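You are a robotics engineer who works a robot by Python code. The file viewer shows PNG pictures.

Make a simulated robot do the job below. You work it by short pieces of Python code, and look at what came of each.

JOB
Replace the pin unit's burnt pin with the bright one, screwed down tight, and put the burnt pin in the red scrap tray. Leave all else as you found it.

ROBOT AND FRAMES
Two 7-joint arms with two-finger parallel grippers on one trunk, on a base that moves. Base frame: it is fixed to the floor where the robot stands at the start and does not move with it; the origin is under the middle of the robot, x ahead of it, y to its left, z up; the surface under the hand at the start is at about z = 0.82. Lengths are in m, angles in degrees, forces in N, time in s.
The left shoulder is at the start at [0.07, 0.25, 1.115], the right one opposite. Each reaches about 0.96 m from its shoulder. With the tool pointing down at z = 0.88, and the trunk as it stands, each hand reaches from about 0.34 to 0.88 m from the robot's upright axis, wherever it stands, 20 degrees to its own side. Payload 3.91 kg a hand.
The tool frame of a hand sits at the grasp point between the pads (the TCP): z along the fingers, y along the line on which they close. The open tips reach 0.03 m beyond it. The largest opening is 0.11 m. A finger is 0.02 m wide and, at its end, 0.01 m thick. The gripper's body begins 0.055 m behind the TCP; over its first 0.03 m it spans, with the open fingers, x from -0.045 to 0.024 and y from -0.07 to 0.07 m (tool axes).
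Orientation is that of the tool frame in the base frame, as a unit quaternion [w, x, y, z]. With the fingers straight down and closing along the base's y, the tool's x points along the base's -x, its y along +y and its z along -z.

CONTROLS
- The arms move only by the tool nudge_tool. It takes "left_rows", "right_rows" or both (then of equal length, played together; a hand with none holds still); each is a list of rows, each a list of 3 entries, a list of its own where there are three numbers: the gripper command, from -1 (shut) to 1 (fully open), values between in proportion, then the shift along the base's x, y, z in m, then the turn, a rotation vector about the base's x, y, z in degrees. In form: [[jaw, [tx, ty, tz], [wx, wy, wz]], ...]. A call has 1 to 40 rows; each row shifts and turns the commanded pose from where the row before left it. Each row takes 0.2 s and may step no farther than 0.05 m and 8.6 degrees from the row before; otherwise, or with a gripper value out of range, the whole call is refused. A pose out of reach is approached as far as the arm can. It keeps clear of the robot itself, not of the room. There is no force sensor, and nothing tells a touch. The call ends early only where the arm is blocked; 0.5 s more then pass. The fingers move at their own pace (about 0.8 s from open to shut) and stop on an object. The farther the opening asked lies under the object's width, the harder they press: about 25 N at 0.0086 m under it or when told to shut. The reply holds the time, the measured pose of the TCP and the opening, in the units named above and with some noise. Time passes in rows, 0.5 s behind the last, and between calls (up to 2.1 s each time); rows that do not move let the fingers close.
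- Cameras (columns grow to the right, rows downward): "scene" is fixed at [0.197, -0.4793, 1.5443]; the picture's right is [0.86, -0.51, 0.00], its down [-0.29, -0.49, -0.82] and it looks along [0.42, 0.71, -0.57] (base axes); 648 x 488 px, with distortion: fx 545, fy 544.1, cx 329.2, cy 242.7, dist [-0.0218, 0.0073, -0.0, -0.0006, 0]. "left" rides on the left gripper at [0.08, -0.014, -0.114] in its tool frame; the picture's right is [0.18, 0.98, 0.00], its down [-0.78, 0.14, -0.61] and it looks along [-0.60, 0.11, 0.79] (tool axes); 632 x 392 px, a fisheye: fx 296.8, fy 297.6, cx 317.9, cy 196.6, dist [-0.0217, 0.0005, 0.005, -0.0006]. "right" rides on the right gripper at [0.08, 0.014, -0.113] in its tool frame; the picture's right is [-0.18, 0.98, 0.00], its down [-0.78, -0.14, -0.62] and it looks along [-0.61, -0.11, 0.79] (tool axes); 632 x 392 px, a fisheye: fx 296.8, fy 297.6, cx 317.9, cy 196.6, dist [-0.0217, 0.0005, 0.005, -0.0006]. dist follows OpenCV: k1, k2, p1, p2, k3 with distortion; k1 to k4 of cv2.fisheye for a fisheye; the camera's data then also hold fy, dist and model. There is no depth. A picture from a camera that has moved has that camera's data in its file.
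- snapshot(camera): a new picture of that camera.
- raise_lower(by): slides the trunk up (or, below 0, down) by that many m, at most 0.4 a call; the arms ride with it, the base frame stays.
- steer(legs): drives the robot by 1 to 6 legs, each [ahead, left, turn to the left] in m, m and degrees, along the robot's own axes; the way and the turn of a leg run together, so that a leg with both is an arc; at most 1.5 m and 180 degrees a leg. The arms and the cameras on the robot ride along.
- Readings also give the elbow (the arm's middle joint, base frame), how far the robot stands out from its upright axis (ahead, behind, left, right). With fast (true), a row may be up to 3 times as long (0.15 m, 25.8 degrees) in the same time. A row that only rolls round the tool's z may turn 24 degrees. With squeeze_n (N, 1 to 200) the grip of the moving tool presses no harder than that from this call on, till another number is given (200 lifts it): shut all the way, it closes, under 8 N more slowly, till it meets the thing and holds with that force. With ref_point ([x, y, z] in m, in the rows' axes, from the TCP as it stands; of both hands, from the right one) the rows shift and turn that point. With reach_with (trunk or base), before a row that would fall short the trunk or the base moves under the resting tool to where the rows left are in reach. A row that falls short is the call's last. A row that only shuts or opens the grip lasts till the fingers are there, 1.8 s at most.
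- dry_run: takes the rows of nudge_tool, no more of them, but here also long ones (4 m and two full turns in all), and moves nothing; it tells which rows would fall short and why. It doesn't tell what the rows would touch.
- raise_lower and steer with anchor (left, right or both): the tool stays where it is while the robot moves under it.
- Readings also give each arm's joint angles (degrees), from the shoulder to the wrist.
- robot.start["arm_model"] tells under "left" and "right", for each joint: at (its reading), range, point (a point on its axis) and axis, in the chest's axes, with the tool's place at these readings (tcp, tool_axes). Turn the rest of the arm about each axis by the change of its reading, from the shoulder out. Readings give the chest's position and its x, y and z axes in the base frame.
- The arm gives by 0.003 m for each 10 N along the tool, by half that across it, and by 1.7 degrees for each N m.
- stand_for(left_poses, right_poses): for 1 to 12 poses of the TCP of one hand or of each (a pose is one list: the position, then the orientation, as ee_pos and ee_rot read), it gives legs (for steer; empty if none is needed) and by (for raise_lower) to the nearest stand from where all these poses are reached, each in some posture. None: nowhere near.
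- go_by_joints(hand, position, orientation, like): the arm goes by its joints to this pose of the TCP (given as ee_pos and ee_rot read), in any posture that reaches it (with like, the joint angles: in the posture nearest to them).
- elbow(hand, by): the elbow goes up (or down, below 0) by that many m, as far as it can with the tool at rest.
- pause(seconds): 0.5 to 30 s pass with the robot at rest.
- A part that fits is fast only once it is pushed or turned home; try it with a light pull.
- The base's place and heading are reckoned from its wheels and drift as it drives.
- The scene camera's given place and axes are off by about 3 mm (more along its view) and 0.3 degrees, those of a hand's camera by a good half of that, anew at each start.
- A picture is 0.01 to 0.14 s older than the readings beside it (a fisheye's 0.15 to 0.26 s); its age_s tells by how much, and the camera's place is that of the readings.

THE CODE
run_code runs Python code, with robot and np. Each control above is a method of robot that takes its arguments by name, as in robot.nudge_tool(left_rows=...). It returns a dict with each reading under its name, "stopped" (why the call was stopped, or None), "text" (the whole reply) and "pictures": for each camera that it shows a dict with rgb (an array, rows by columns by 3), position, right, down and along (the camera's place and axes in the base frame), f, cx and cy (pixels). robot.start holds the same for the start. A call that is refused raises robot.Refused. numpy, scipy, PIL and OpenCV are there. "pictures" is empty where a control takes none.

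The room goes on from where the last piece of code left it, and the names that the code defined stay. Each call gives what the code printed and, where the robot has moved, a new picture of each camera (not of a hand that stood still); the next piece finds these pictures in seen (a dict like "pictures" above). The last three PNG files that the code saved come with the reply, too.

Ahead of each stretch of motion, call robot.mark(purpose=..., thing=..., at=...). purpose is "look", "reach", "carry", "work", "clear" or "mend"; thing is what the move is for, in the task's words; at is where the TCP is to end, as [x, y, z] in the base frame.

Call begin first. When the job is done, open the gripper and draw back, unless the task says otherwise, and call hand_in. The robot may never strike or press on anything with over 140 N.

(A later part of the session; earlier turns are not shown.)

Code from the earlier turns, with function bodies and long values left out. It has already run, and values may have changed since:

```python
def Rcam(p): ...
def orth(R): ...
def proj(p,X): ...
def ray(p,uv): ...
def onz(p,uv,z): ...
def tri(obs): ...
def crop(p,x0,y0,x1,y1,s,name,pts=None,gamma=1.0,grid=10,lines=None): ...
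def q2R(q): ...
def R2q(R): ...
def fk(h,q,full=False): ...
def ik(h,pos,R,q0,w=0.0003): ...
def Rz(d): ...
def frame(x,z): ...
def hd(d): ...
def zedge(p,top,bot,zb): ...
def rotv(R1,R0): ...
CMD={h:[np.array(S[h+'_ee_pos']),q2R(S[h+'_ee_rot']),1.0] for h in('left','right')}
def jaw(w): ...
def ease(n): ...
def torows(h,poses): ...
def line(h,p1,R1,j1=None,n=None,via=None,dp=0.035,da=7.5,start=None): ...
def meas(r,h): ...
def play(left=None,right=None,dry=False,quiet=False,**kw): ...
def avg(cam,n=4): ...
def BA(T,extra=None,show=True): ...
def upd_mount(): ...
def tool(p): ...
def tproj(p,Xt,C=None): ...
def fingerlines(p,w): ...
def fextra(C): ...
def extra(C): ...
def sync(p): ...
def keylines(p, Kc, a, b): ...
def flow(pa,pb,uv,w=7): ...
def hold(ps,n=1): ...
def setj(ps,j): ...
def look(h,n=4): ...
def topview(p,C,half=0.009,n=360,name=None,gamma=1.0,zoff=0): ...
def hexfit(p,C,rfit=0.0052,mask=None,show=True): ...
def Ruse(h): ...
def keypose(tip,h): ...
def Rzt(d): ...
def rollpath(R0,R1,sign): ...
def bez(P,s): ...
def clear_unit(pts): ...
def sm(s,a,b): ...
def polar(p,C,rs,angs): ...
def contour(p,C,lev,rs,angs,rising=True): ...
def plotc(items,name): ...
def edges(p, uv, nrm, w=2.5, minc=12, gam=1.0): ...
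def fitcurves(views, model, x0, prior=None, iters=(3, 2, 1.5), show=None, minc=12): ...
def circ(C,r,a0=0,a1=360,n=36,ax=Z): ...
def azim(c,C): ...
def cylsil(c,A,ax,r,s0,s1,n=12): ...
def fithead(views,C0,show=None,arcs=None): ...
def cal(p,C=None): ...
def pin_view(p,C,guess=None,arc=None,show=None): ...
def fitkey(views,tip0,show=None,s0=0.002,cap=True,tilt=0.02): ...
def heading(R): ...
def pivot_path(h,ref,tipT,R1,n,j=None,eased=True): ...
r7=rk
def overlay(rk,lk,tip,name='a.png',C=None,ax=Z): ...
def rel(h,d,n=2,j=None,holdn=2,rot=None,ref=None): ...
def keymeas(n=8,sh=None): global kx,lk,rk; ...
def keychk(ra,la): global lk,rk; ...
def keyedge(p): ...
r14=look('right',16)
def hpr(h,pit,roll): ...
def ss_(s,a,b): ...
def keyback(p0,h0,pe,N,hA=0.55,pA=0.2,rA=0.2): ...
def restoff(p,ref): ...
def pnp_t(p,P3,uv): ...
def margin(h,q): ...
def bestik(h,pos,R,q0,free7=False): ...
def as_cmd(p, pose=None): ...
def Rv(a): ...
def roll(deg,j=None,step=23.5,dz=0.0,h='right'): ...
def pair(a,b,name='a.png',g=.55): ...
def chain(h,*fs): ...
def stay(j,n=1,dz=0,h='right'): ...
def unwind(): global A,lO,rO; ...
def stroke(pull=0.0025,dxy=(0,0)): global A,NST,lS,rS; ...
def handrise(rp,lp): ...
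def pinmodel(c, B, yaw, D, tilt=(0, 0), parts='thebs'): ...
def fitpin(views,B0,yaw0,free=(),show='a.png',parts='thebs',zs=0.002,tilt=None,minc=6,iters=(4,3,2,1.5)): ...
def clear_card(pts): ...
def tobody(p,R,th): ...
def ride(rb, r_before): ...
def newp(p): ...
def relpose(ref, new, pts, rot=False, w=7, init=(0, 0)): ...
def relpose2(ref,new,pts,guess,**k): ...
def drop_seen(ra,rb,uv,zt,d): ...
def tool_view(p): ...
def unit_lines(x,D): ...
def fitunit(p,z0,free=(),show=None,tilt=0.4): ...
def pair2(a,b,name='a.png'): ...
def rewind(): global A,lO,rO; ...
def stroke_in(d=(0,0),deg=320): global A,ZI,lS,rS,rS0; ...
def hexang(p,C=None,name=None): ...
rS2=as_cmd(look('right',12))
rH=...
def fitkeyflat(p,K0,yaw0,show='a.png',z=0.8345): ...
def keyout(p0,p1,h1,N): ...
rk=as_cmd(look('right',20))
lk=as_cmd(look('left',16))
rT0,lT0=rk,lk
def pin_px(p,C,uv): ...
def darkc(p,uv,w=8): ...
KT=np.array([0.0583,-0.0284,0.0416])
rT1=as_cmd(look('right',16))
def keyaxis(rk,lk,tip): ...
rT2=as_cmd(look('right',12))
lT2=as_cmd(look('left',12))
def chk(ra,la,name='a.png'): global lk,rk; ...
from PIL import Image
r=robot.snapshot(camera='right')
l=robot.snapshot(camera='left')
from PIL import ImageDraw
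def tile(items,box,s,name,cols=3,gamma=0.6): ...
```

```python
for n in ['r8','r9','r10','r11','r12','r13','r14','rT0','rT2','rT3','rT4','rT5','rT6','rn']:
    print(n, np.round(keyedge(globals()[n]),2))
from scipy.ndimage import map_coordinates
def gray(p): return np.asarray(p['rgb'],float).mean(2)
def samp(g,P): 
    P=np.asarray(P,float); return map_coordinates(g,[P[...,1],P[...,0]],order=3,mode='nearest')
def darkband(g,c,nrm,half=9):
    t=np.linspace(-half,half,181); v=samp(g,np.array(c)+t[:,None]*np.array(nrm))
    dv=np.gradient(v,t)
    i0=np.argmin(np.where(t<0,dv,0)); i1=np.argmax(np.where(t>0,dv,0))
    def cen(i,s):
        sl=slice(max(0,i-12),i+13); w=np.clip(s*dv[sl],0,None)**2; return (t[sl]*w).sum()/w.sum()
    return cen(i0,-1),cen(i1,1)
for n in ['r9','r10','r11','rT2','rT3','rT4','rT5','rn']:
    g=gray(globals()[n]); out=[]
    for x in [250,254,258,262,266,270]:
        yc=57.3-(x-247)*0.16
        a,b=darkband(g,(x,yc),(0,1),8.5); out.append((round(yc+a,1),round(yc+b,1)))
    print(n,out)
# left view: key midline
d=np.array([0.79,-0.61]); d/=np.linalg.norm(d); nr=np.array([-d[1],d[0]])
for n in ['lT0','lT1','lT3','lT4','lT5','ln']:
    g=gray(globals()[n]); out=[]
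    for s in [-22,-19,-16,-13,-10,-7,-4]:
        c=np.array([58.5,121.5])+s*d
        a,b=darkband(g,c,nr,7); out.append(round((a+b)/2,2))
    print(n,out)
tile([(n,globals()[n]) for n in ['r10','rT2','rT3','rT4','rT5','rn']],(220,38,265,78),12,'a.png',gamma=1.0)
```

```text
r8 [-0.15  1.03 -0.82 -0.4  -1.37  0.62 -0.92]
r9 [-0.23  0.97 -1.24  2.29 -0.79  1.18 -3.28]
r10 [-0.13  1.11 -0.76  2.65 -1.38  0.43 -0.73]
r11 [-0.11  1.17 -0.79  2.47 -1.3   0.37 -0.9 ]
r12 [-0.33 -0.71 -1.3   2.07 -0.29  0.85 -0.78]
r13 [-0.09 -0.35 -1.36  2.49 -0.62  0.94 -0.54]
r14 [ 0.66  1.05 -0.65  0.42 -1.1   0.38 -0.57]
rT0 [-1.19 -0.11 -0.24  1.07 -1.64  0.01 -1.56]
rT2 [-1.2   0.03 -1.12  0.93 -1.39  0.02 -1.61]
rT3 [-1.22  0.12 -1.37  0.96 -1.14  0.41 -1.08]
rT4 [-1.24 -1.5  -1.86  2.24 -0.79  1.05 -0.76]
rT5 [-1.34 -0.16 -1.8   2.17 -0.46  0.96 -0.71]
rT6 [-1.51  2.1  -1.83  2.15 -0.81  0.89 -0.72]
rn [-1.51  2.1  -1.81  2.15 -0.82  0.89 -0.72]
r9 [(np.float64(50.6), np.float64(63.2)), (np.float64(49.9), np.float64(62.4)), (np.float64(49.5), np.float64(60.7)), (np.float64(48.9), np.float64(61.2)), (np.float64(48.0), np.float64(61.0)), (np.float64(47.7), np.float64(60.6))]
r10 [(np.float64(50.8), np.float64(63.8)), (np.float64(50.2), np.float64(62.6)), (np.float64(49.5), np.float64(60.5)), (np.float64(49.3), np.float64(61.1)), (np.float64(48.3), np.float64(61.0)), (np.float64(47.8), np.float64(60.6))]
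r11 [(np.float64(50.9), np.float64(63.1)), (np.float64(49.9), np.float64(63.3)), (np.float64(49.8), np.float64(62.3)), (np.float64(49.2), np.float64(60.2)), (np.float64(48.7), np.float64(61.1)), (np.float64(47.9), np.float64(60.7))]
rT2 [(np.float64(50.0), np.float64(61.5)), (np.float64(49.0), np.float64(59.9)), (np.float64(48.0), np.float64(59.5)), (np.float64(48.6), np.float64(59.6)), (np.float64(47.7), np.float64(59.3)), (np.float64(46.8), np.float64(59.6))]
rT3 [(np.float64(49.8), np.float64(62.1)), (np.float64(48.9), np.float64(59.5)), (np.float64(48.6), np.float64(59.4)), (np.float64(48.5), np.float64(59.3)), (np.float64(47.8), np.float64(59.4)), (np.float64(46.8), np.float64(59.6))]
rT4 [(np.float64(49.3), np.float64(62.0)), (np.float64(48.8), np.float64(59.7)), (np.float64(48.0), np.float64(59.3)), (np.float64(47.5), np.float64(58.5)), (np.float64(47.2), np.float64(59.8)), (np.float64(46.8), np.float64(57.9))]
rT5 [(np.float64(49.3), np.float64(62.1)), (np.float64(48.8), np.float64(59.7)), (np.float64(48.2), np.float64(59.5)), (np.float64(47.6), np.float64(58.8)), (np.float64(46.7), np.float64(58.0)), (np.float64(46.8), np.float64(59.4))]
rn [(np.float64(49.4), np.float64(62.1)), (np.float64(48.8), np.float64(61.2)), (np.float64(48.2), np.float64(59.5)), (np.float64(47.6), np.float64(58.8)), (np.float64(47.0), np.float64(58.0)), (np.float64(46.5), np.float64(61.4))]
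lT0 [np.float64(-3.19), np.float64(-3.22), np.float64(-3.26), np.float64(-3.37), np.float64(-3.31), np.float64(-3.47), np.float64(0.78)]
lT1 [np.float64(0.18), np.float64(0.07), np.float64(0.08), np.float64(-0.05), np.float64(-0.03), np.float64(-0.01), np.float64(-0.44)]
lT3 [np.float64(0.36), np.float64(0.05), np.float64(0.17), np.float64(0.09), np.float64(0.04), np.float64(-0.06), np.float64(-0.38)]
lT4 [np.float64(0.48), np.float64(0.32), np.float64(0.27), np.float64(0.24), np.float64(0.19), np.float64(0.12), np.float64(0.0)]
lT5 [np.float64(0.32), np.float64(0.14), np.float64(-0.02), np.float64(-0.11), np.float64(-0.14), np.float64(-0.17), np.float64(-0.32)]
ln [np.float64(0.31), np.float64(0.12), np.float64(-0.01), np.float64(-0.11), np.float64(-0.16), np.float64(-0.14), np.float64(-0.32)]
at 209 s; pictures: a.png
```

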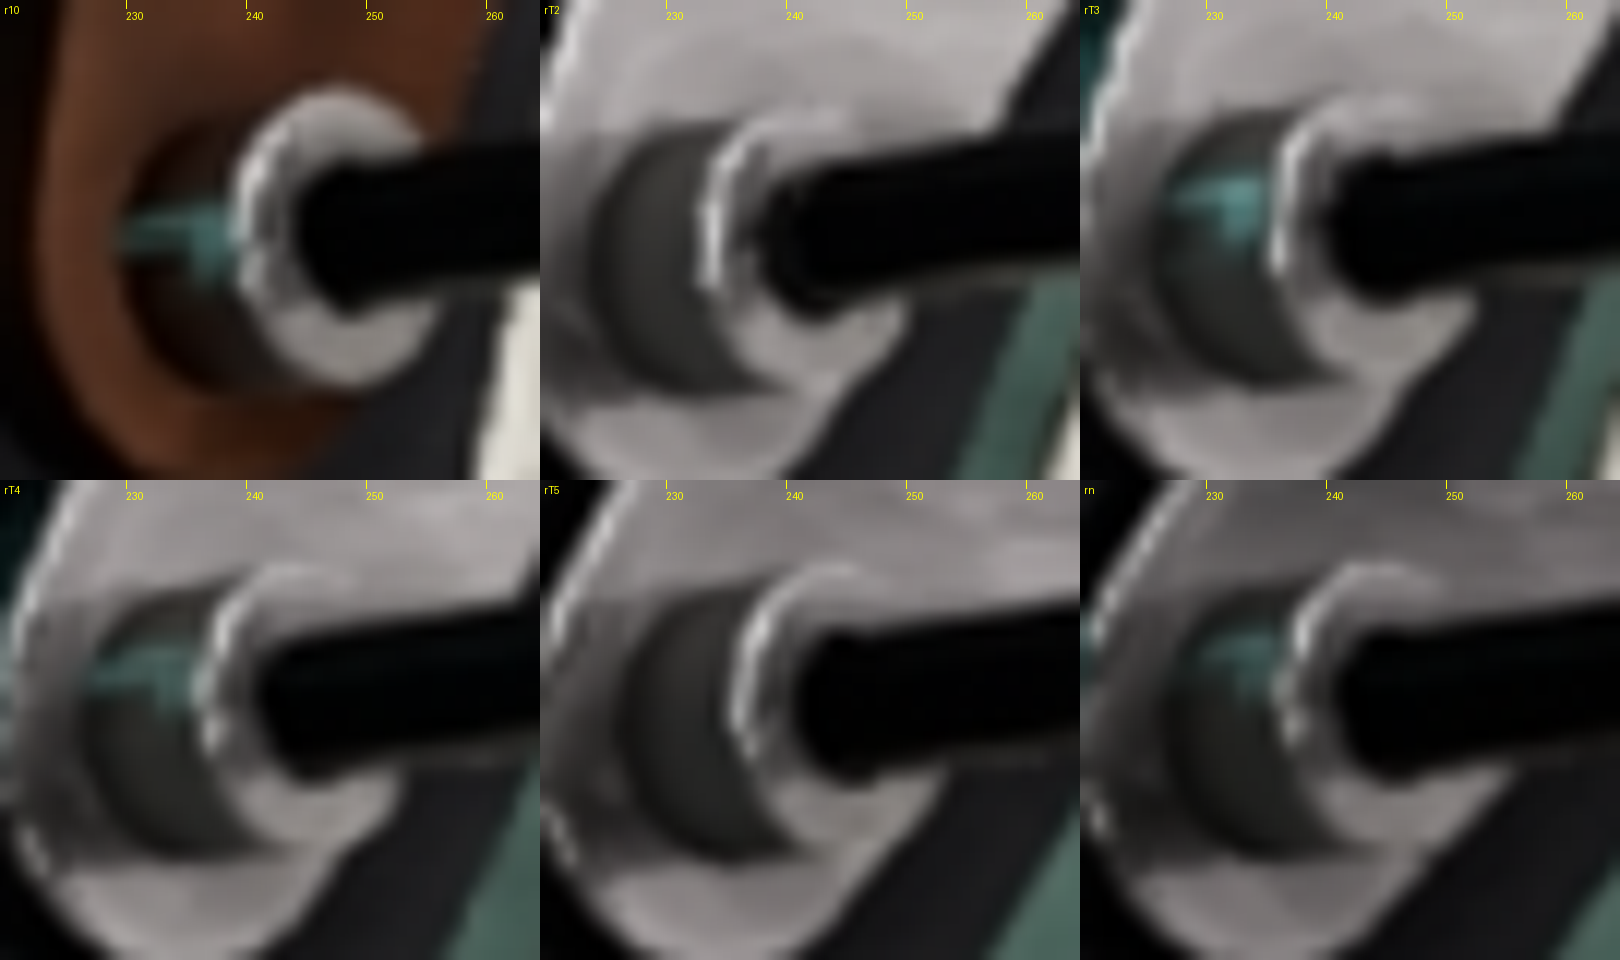

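```python
def tipof(): return CMD['right'][0]+CMD['right'][1]@KT
def endp(dh,dz=0):
    from scipy.spatial.transform import Rotation as Rt
    t=tipof(); Rn=Rt.from_rotvec([0,0,np.radians(dh)]).as_matrix()@CMD['right'][1]
    return (t+np.array([0,0,dz])-Rn@KT).round(4).tolist()
print(tipof())
robot.mark(purpose='work',thing='hex key in the screw of the pin',at=endp(-22))
res=play(right=rel('right',[0,0,0],n=8,holdn=2,rot=[0,0,-22],ref=KT))
chk(rT2,lT2); rT7,lT7=rk,lk
print(tipof())
```

```text
[0.5506 0.3128 0.9399]
right t 211.2 pos [0.5866 0.2605 0.9866] err mm [-1.  -2.2  1.3] deg [ 0.38 -0.23  0.21] w 0.0051 q [68.9, 17.7, -71.1, 107.0, -136.5, 53.5, -56.6]
head in R [ 2.51 -1.67] (1.32,-0.23 per mm down); key edges [-1.41 -0.11 -1.94  2.47 -0.99  0.21 -0.7 ]
[0.5506 0.3128 0.9399]
at 211 s; pictures: scene, right, a.png
```

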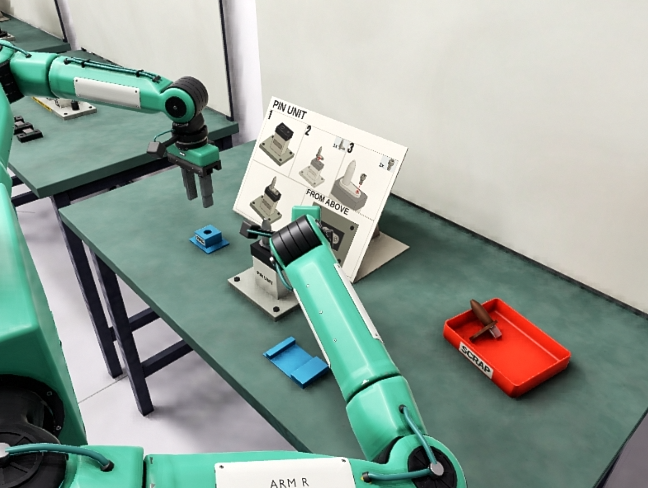

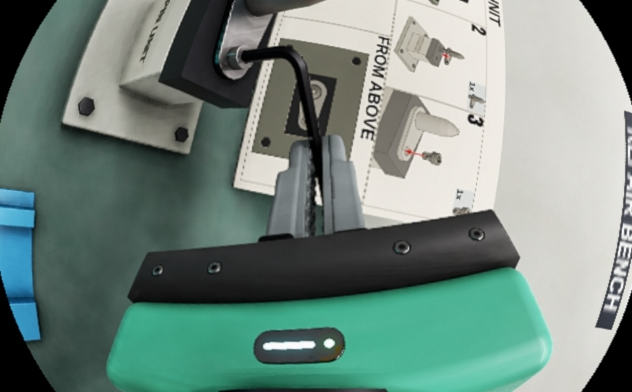

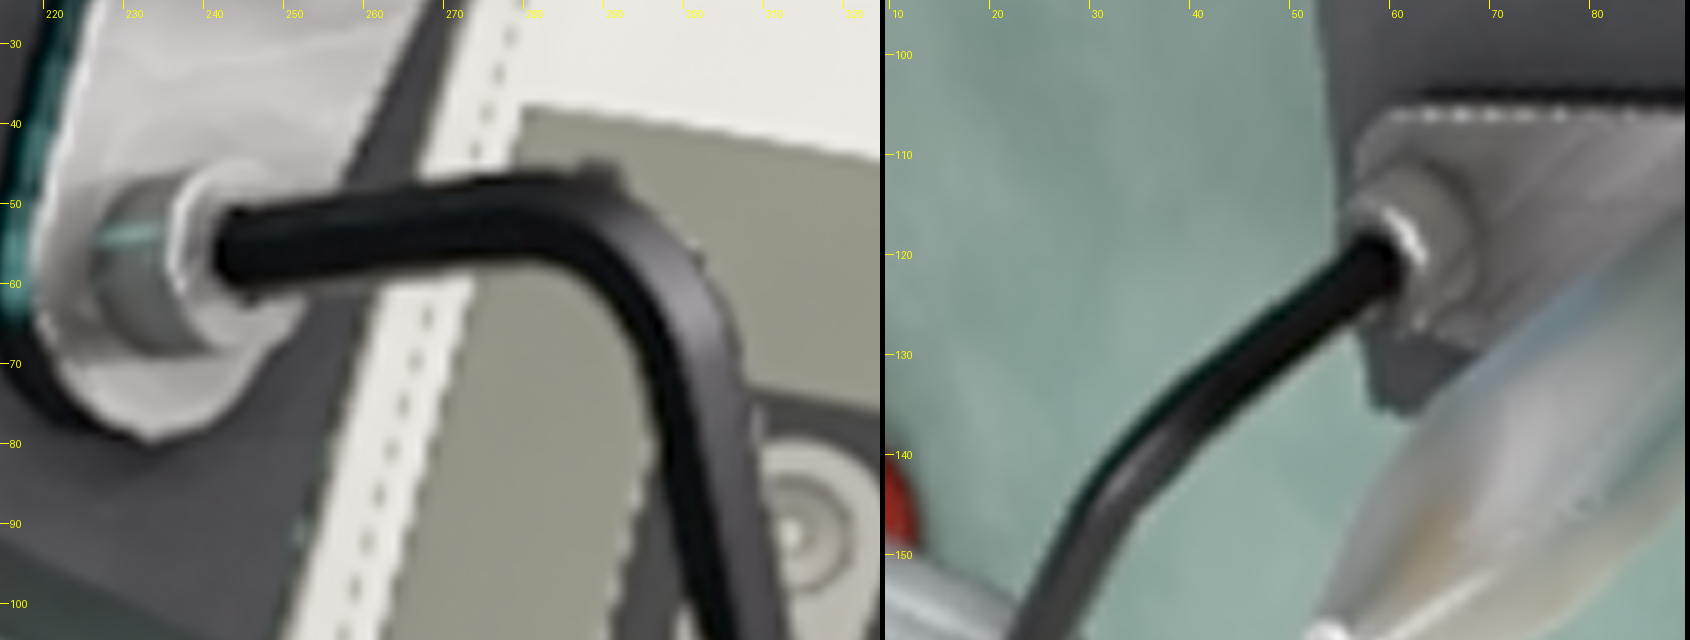

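```python
rT7=look('right',16)
tile([(n,globals()[n]) for n in ['r9','r10','r11','rT3','rn','rT7']],(232,42,262,72),18,'a.png',gamma=0.7)
def tile2(items,half,s,name,cols=3,gamma=0.7):
    W=int(2*half*s); rows=(len(items)+cols-1)//cols
    im=Image.new('RGB',(W*cols,W*rows))
    for i,(n,p,c) in enumerate(items):
        a=255*(np.clip(np.asarray(p['rgb'],float),0,255)/255)**gamma
        t=Image.fromarray(a.astype(np.uint8)).crop((c[0]-half,c[1]-half,c[0]+half,c[1]+half)).resize((W,W),Image.BICUBIC)
        ImageDraw.Draw(t).text((4,4),n,fill=(255,255,0)); im.paste(t,((i%cols)*W,(i//cols)*W))
    im.save(name)
tile([(n,globals()[n]) for n in ['r7','r8','r14','rT0','rT1','rT2']],(210,40,260,85),11,'b.png',gamma=0.7)
```

```text
at 211 s; pictures: a.png, b.png
```

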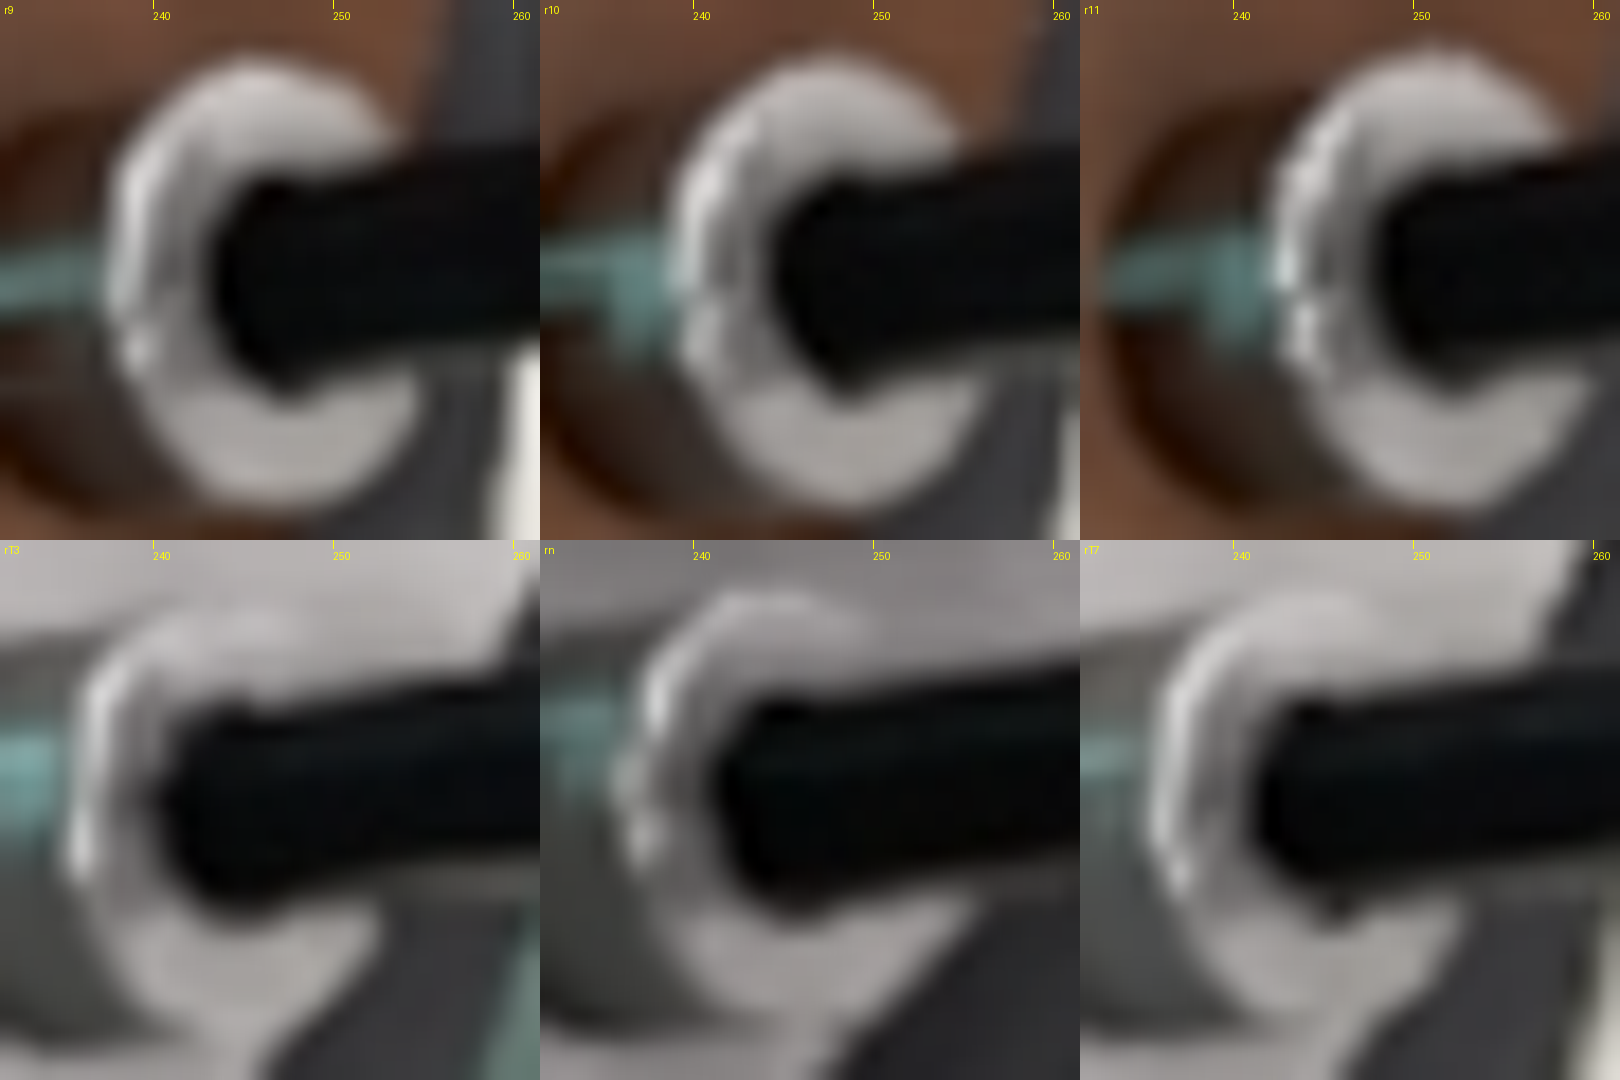

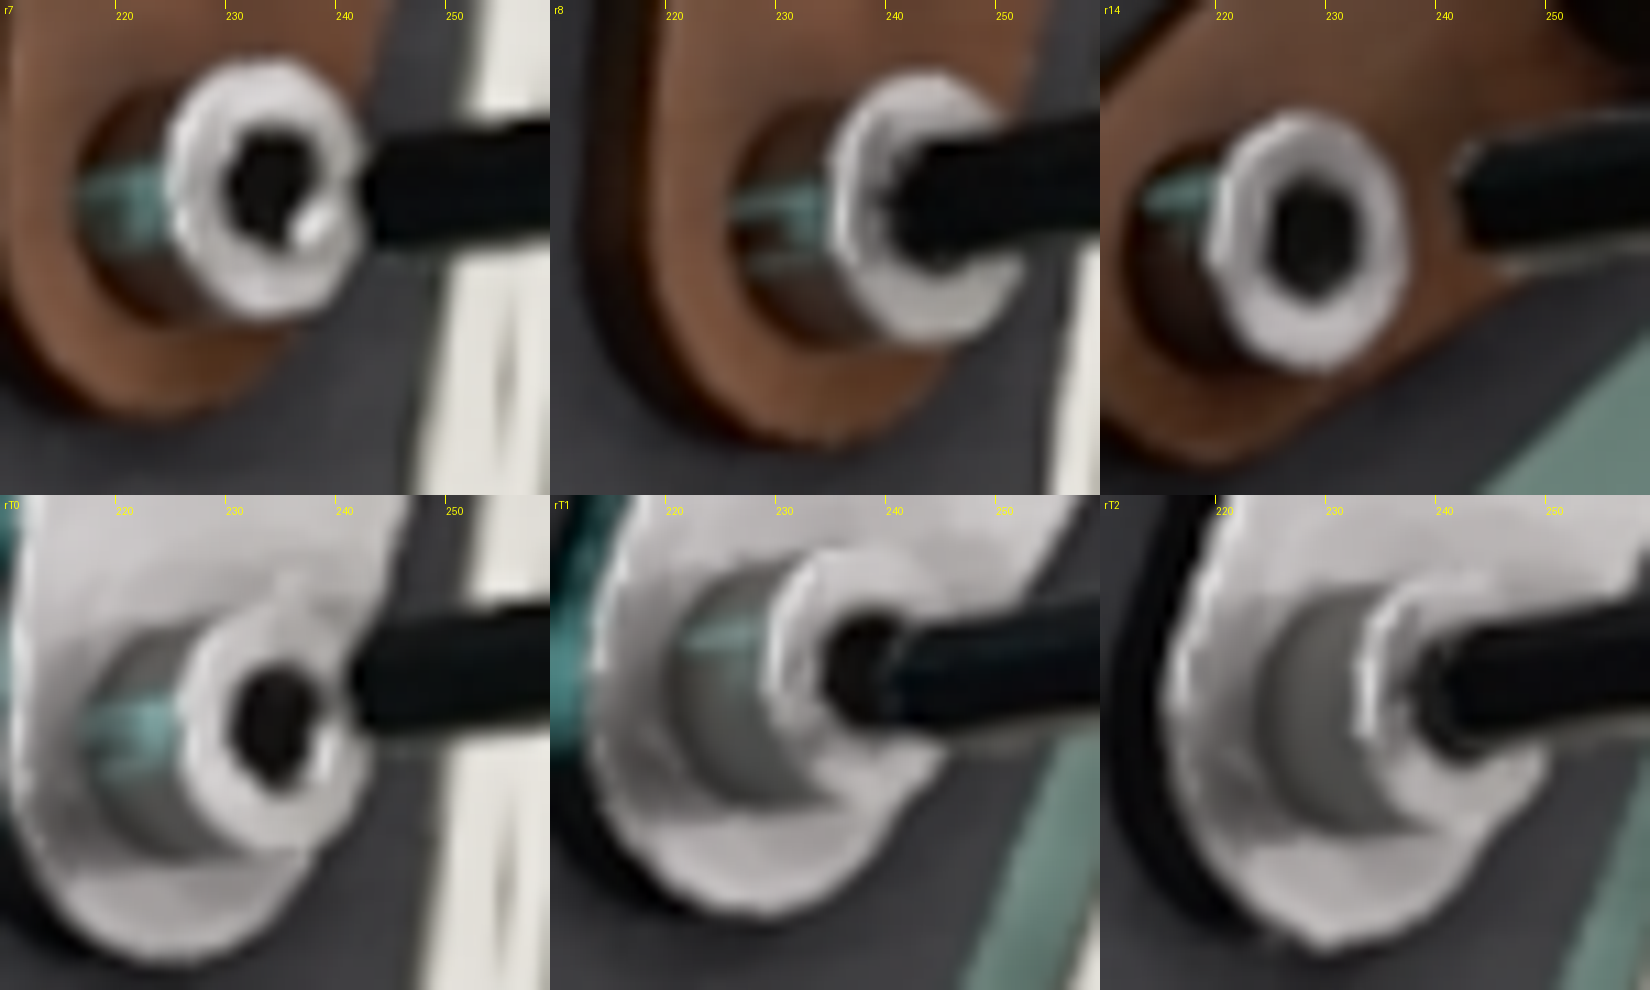

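```python
robot.mark(purpose='work',thing='hex key in the screw of the pin',at=endp(-20))
res=play(right=rel('right',[0,0,0],n=8,holdn=2,rot=[0,0,-20],ref=KT))
chk(rT2,lT2); rT8,lT8=rk,lk
```

```text
right t 213.3 pos [0.5675 0.2499 0.9862] err mm [-0.7 -3.2  0.9] deg [-0.06 -0.03 -0.11] w 0.0051 q [65.9, 12.7, -70.9, 113.2, -156.9, 74.9, -35.2]
head in R [ 2.33 -0.94] (1.32,-0.23 per mm down); key edges [-1.46  0.06 -1.26  1.61 -1.38  1.11 -1.15]
at 213 s; pictures: scene, right, a.png
```

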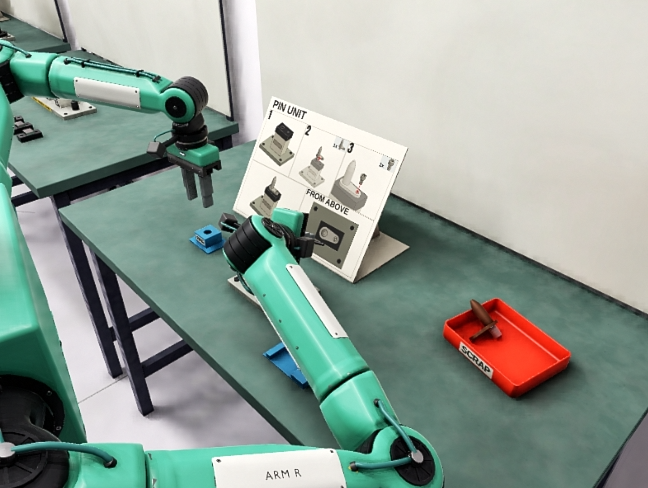

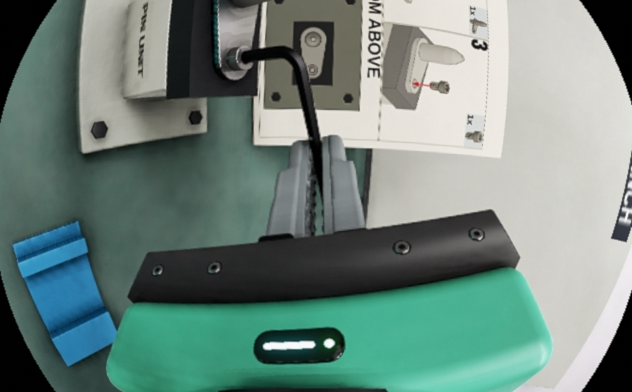

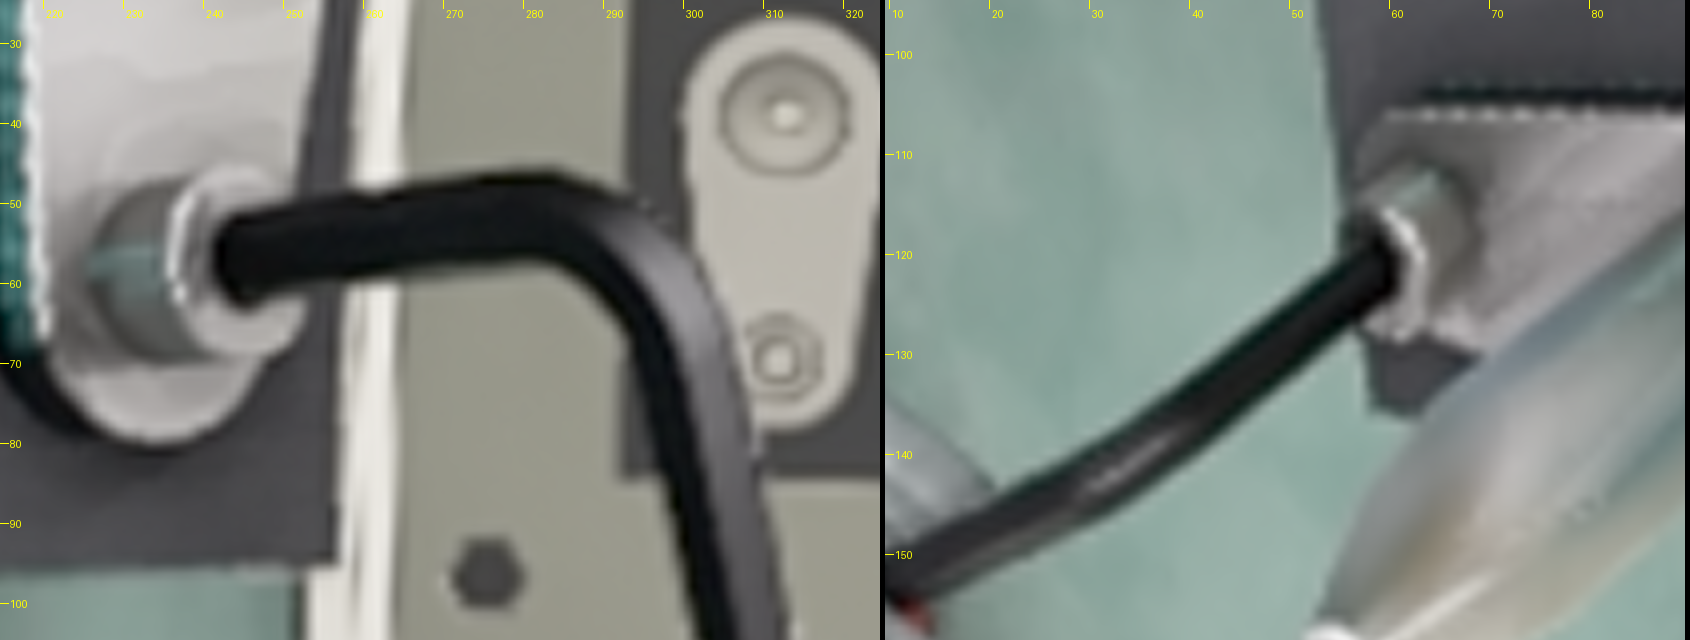

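```python
robot.mark(purpose='work',thing='hex key into the screw of the pin',at=endp(0,-0.002))
res=play(right=rel('right',[0,0,-0.002],n=2,holdn=2))
chk(rT8,lT8); rT9,lT9=rk,lk
```

```text
right t 214.2 pos [0.5669 0.2503 0.9851] err mm [-1.3 -2.8  1.8] deg [ 0.28  0.08 -0.09] w 0.0051 q [65.6, 12.9, -70.9, 113.2, -157.2, 74.6, -35.0]
head in R [ 0.38 -1.12] (1.32,-0.23 per mm down); key edges [-1.83 -0.39  3.55  2.31 -1.53  0.08 -0.83]
at 214 s; pictures: scene, a.png
```

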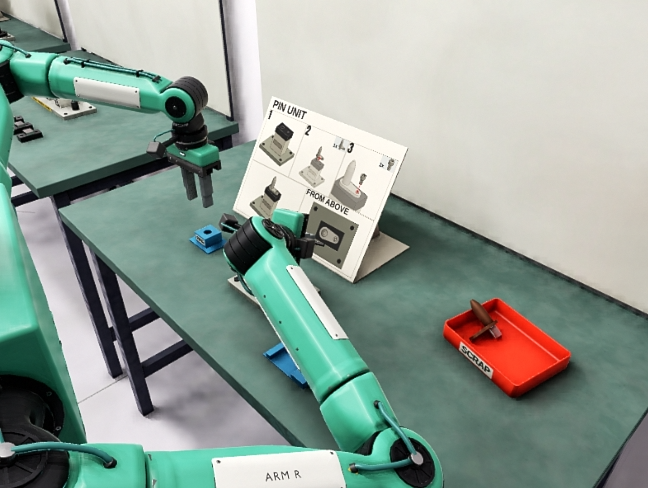

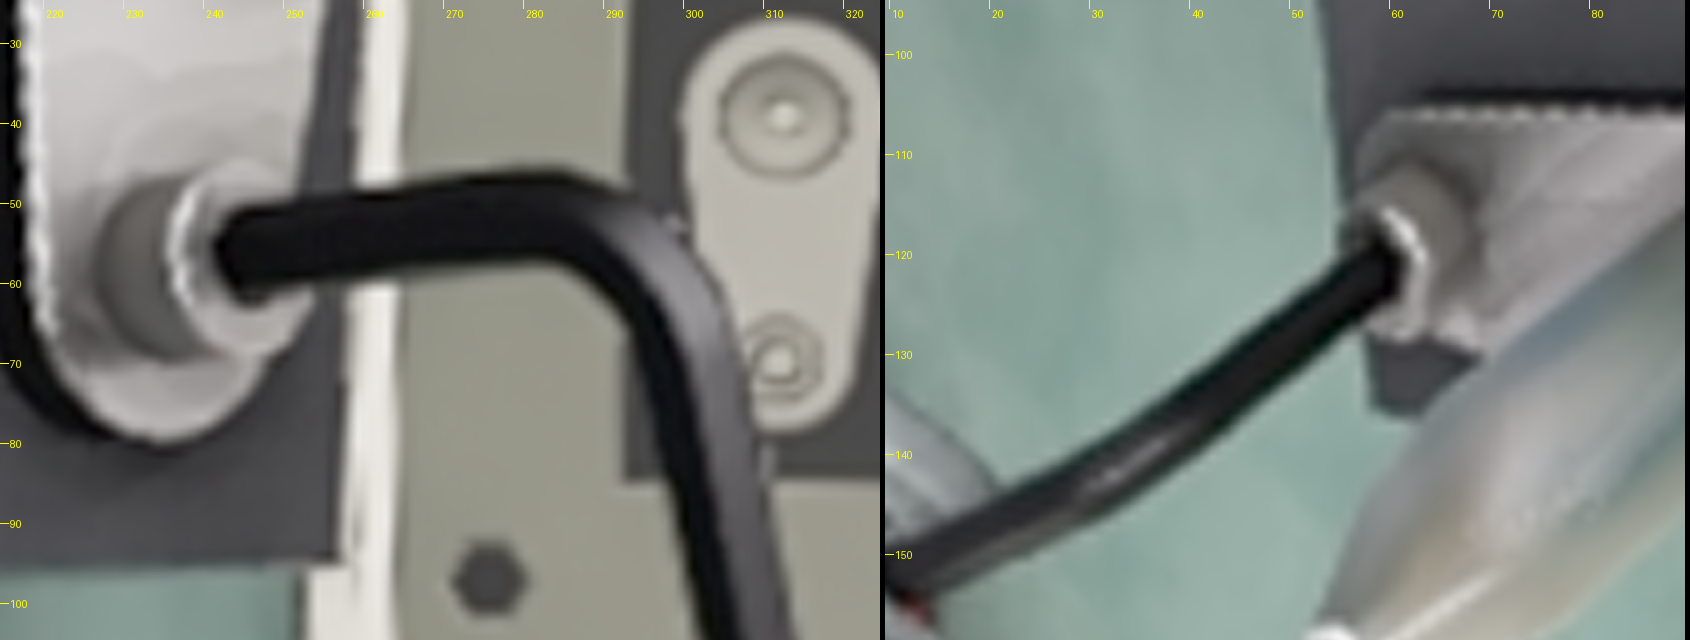

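```python
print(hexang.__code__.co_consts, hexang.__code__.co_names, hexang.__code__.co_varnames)
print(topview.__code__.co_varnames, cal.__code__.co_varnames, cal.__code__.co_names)
def hdg(p):
    t=tool(p)
    return t
print(tool(r14))
tile([(n,globals()[n]) for n in ['rS2','rH','rK','rK2','rO6','rT0']],(0,0,632,392),0.9,'a.png',cols=3,gamma=1)
tile([(n,globals()[n]) for n in ['lS2','lH','lT0','lT1','l7','l14']],(0,0,632,392),0.9,'b.png',cols=3,gamma=1)
```

```text
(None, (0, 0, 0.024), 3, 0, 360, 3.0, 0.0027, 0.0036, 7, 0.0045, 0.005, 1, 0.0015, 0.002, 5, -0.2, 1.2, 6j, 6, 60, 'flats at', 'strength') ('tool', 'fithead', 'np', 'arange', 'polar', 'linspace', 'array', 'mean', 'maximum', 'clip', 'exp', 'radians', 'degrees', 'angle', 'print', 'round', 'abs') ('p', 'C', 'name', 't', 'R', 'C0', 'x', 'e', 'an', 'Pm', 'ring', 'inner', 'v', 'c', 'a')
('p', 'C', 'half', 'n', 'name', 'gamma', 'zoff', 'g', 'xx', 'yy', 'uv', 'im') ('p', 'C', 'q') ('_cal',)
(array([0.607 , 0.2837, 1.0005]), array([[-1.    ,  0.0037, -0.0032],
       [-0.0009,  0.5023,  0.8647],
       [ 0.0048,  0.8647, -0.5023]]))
at 214 s; pictures: a.png, b.png
```

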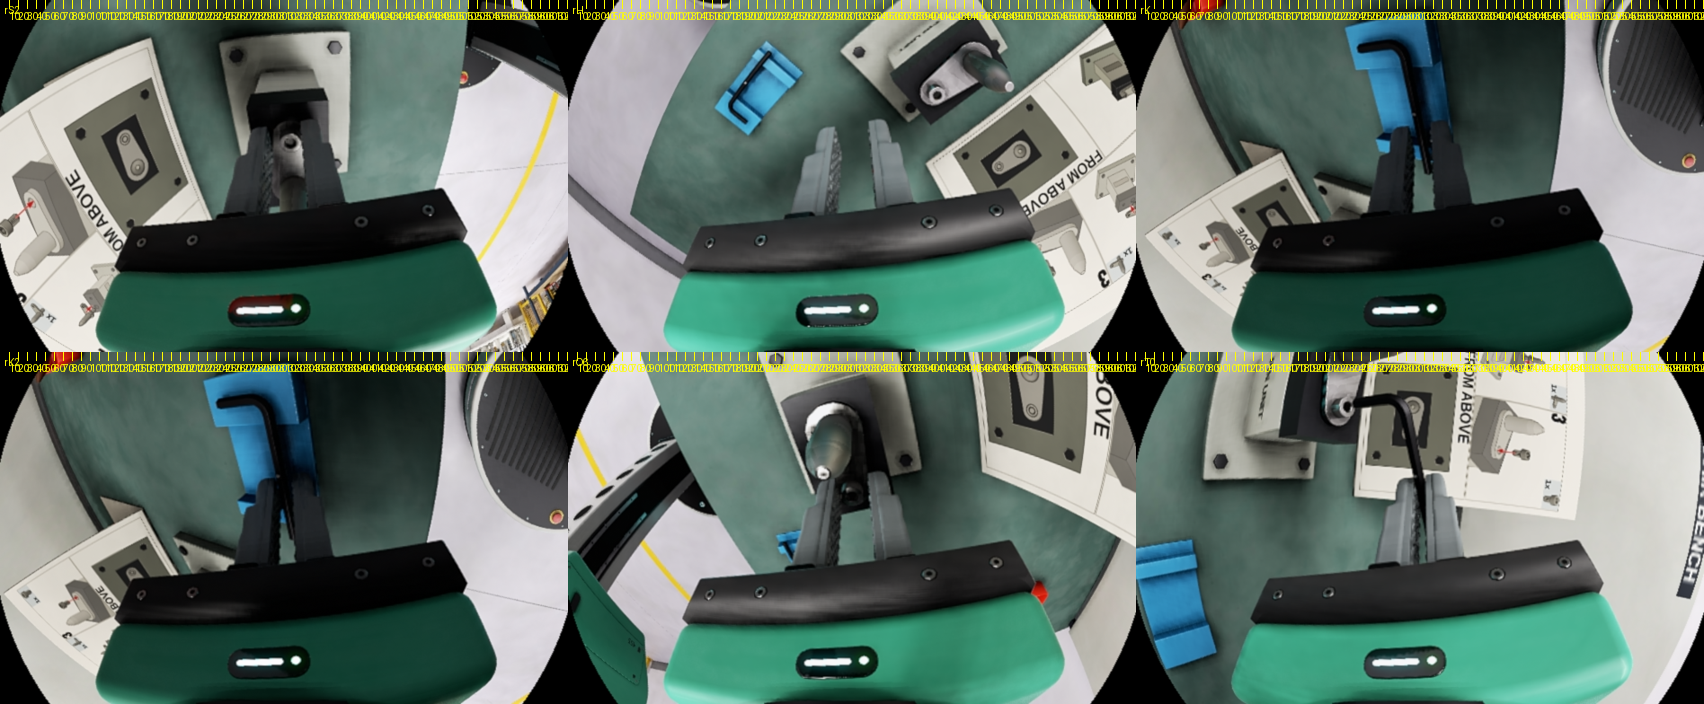

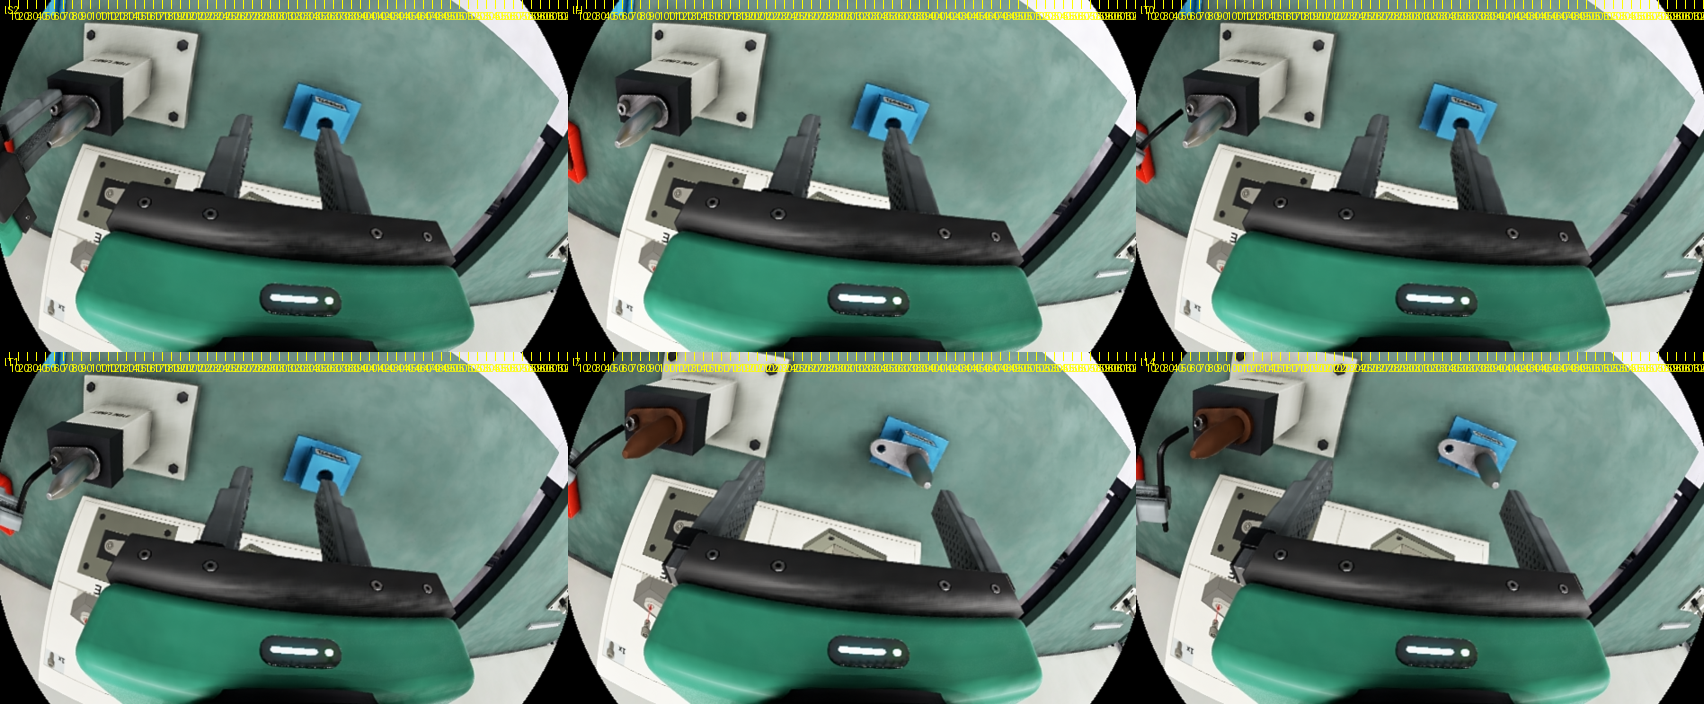

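```python
def dark_center(p,uv,r=7):
    g=gray(p); u,v=uv
    for _ in range(4):
        yy,xx=np.mgrid[int(v)-r:int(v)+r+1,int(u)-r:int(u)+r+1]
        s=g[yy,xx]; m=((xx-u)**2+(yy-v)**2<r*r)
        w=np.clip(np.percentile(s[m],35)+15-s,0,None)*m
        u,v=(xx*w).sum()/w.sum(),(yy*w).sum()/w.sum()
    return u,v
def rect(p,uv,z=0.9415,half=0.0085,n=340):
    C=np.array(onz(p,np.array(uv,float),z)).ravel()
    t=np.linspace(-half,half,n); xx,yy=np.meshgrid(t,-t)
    P=C+np.stack([xx,yy,0*xx],-1).reshape(-1,3)
    UV=np.array(proj(p,P)).reshape(n,n,2)
    return samp(gray(p),UV),C
items=[('r7',r7,(234,57)),('r14',r14,(229,62)),('rH',rH,(407,106)),('rT0',rT0,(234,61)),('rT1',rT1,(238,56)),('rS2',rS2,(324,159))]
im=Image.new('L',(500*3,1000))
RE={}
for i,(n,p,uv) in enumerate(items):
    c=dark_center(p,uv,6) if n!='rT1' else (238.3,55.8)
    a,C=rect(p,c,n=500); RE[n]=a
    print(n,np.round(c,1),C.round(4))
    a=np.clip(a/np.percentile(a,97),0,1)**0.8*255
    t=Image.fromarray(a.astype(np.uint8)); ImageDraw.Draw(t).text((4,4),n,fill=255)
    im.paste(t,((i%3)*500,(i//3)*500))
im.save('a.png')
```

```text
r7 [233.9  56.3] [0.5479 0.306  0.9415]
r14 [228.8  60.9] [0.5487 0.3061 0.9415]
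rH [410.9 106.2] [0.549  0.3115 0.9415]
rT0 [234.5  60.5] [0.5508 0.3126 0.9415]
rT1 [238.3  55.8] [0.5496 0.3131 0.9415]
rS2 [323.5 161.4] [0.5464 0.3123 0.9415]
at 214 s; pictures: a.png
```

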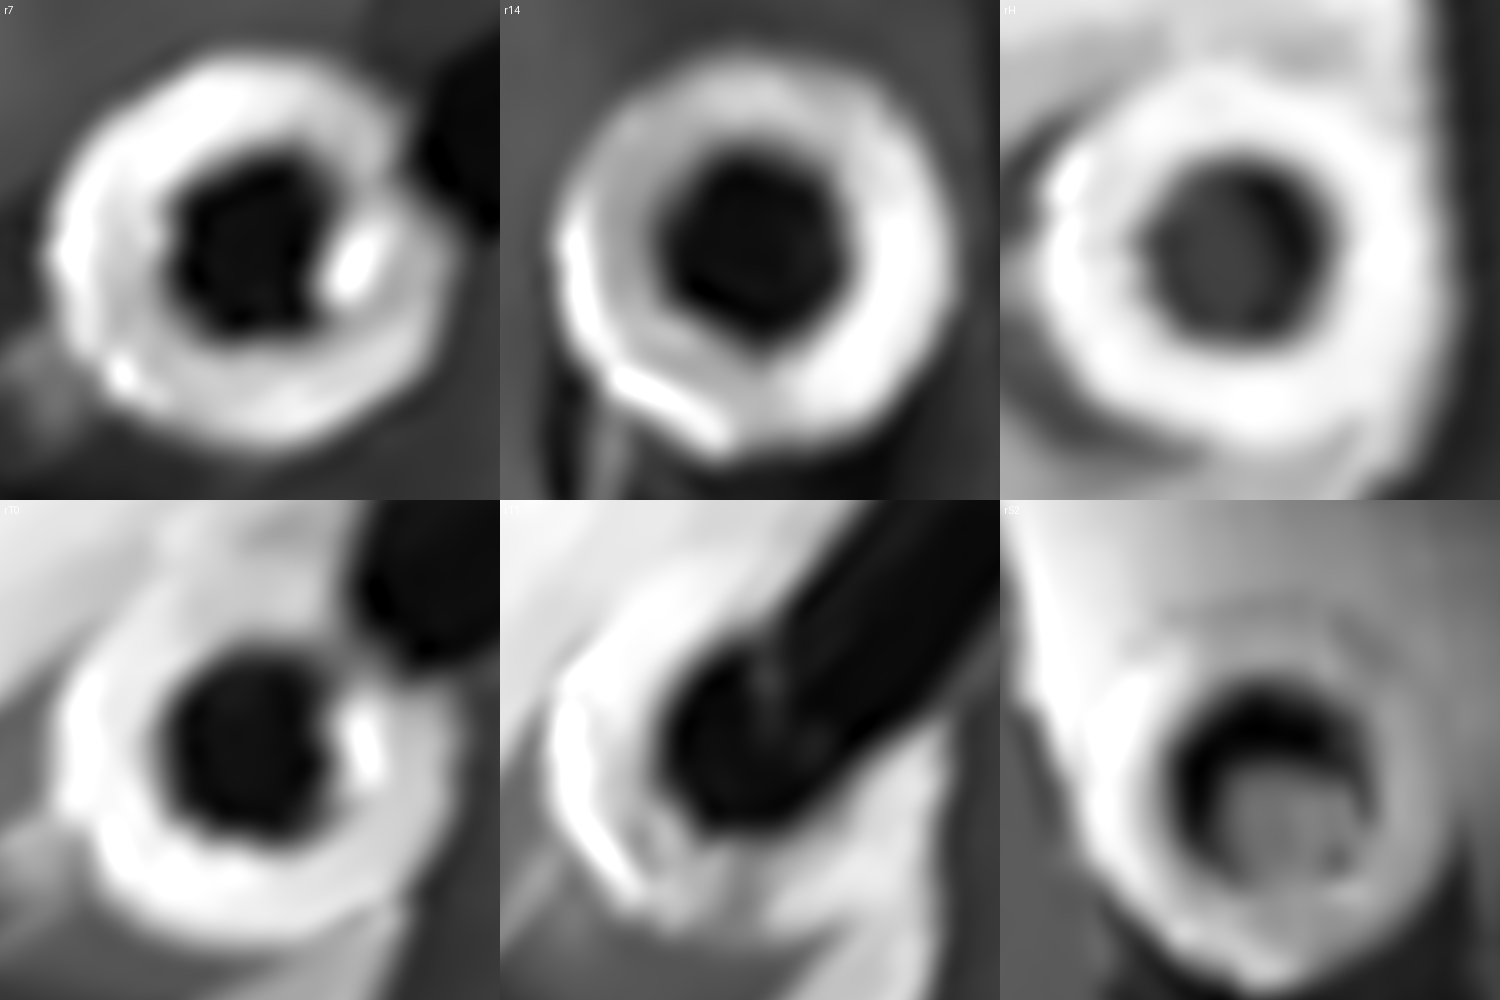

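```python
lT9=look('left',24); rT9=look('right',24)
tile([(n,globals()[n]) for n in ['lH','lT0','lT1','lT5','lT7','lT8','lT9']],(46,107,74,135),15,'a.png',cols=4,gamma=0.7)
tile([(n,globals()[n]) for n in ['l7','l8','l9','l10','l11','l12','l13','l14']],(58,66,86,94),15,'b.png',cols=4,gamma=0.7)
for n in ['lT1','lT3','lT4','lT5','lT7','lT8','lT9']:
    g=gray(globals()[n]); out=[]
    for s in [-22,-19,-16,-13,-10,-7,-5]:
        c=np.array([58.5,121.5])+s*d
        a,b=darkband(g,c,nr,7); out.append(float(round((a+b)/2,2)))
    print(n,out)
```

```text
lT1 [0.18, 0.07, 0.08, -0.05, -0.03, -0.01, -0.44]
lT3 [0.36, 0.05, 0.17, 0.09, 0.04, -0.06, -0.39]
lT4 [0.48, 0.32, 0.27, 0.24, 0.19, 0.12, -0.09]
lT5 [0.32, 0.14, -0.02, -0.11, -0.14, -0.17, -0.38]
lT7 [-0.01, -0.11, -0.18, -0.24, -0.32, -0.2, -0.42]
lT8 [0.45, 0.39, 0.3, 0.28, 0.22, 0.14, -0.06]
lT9 [0.52, 0.47, 0.34, 0.38, 0.35, 0.23, 0.27]
at 214 s; pictures: a.png, b.png
```

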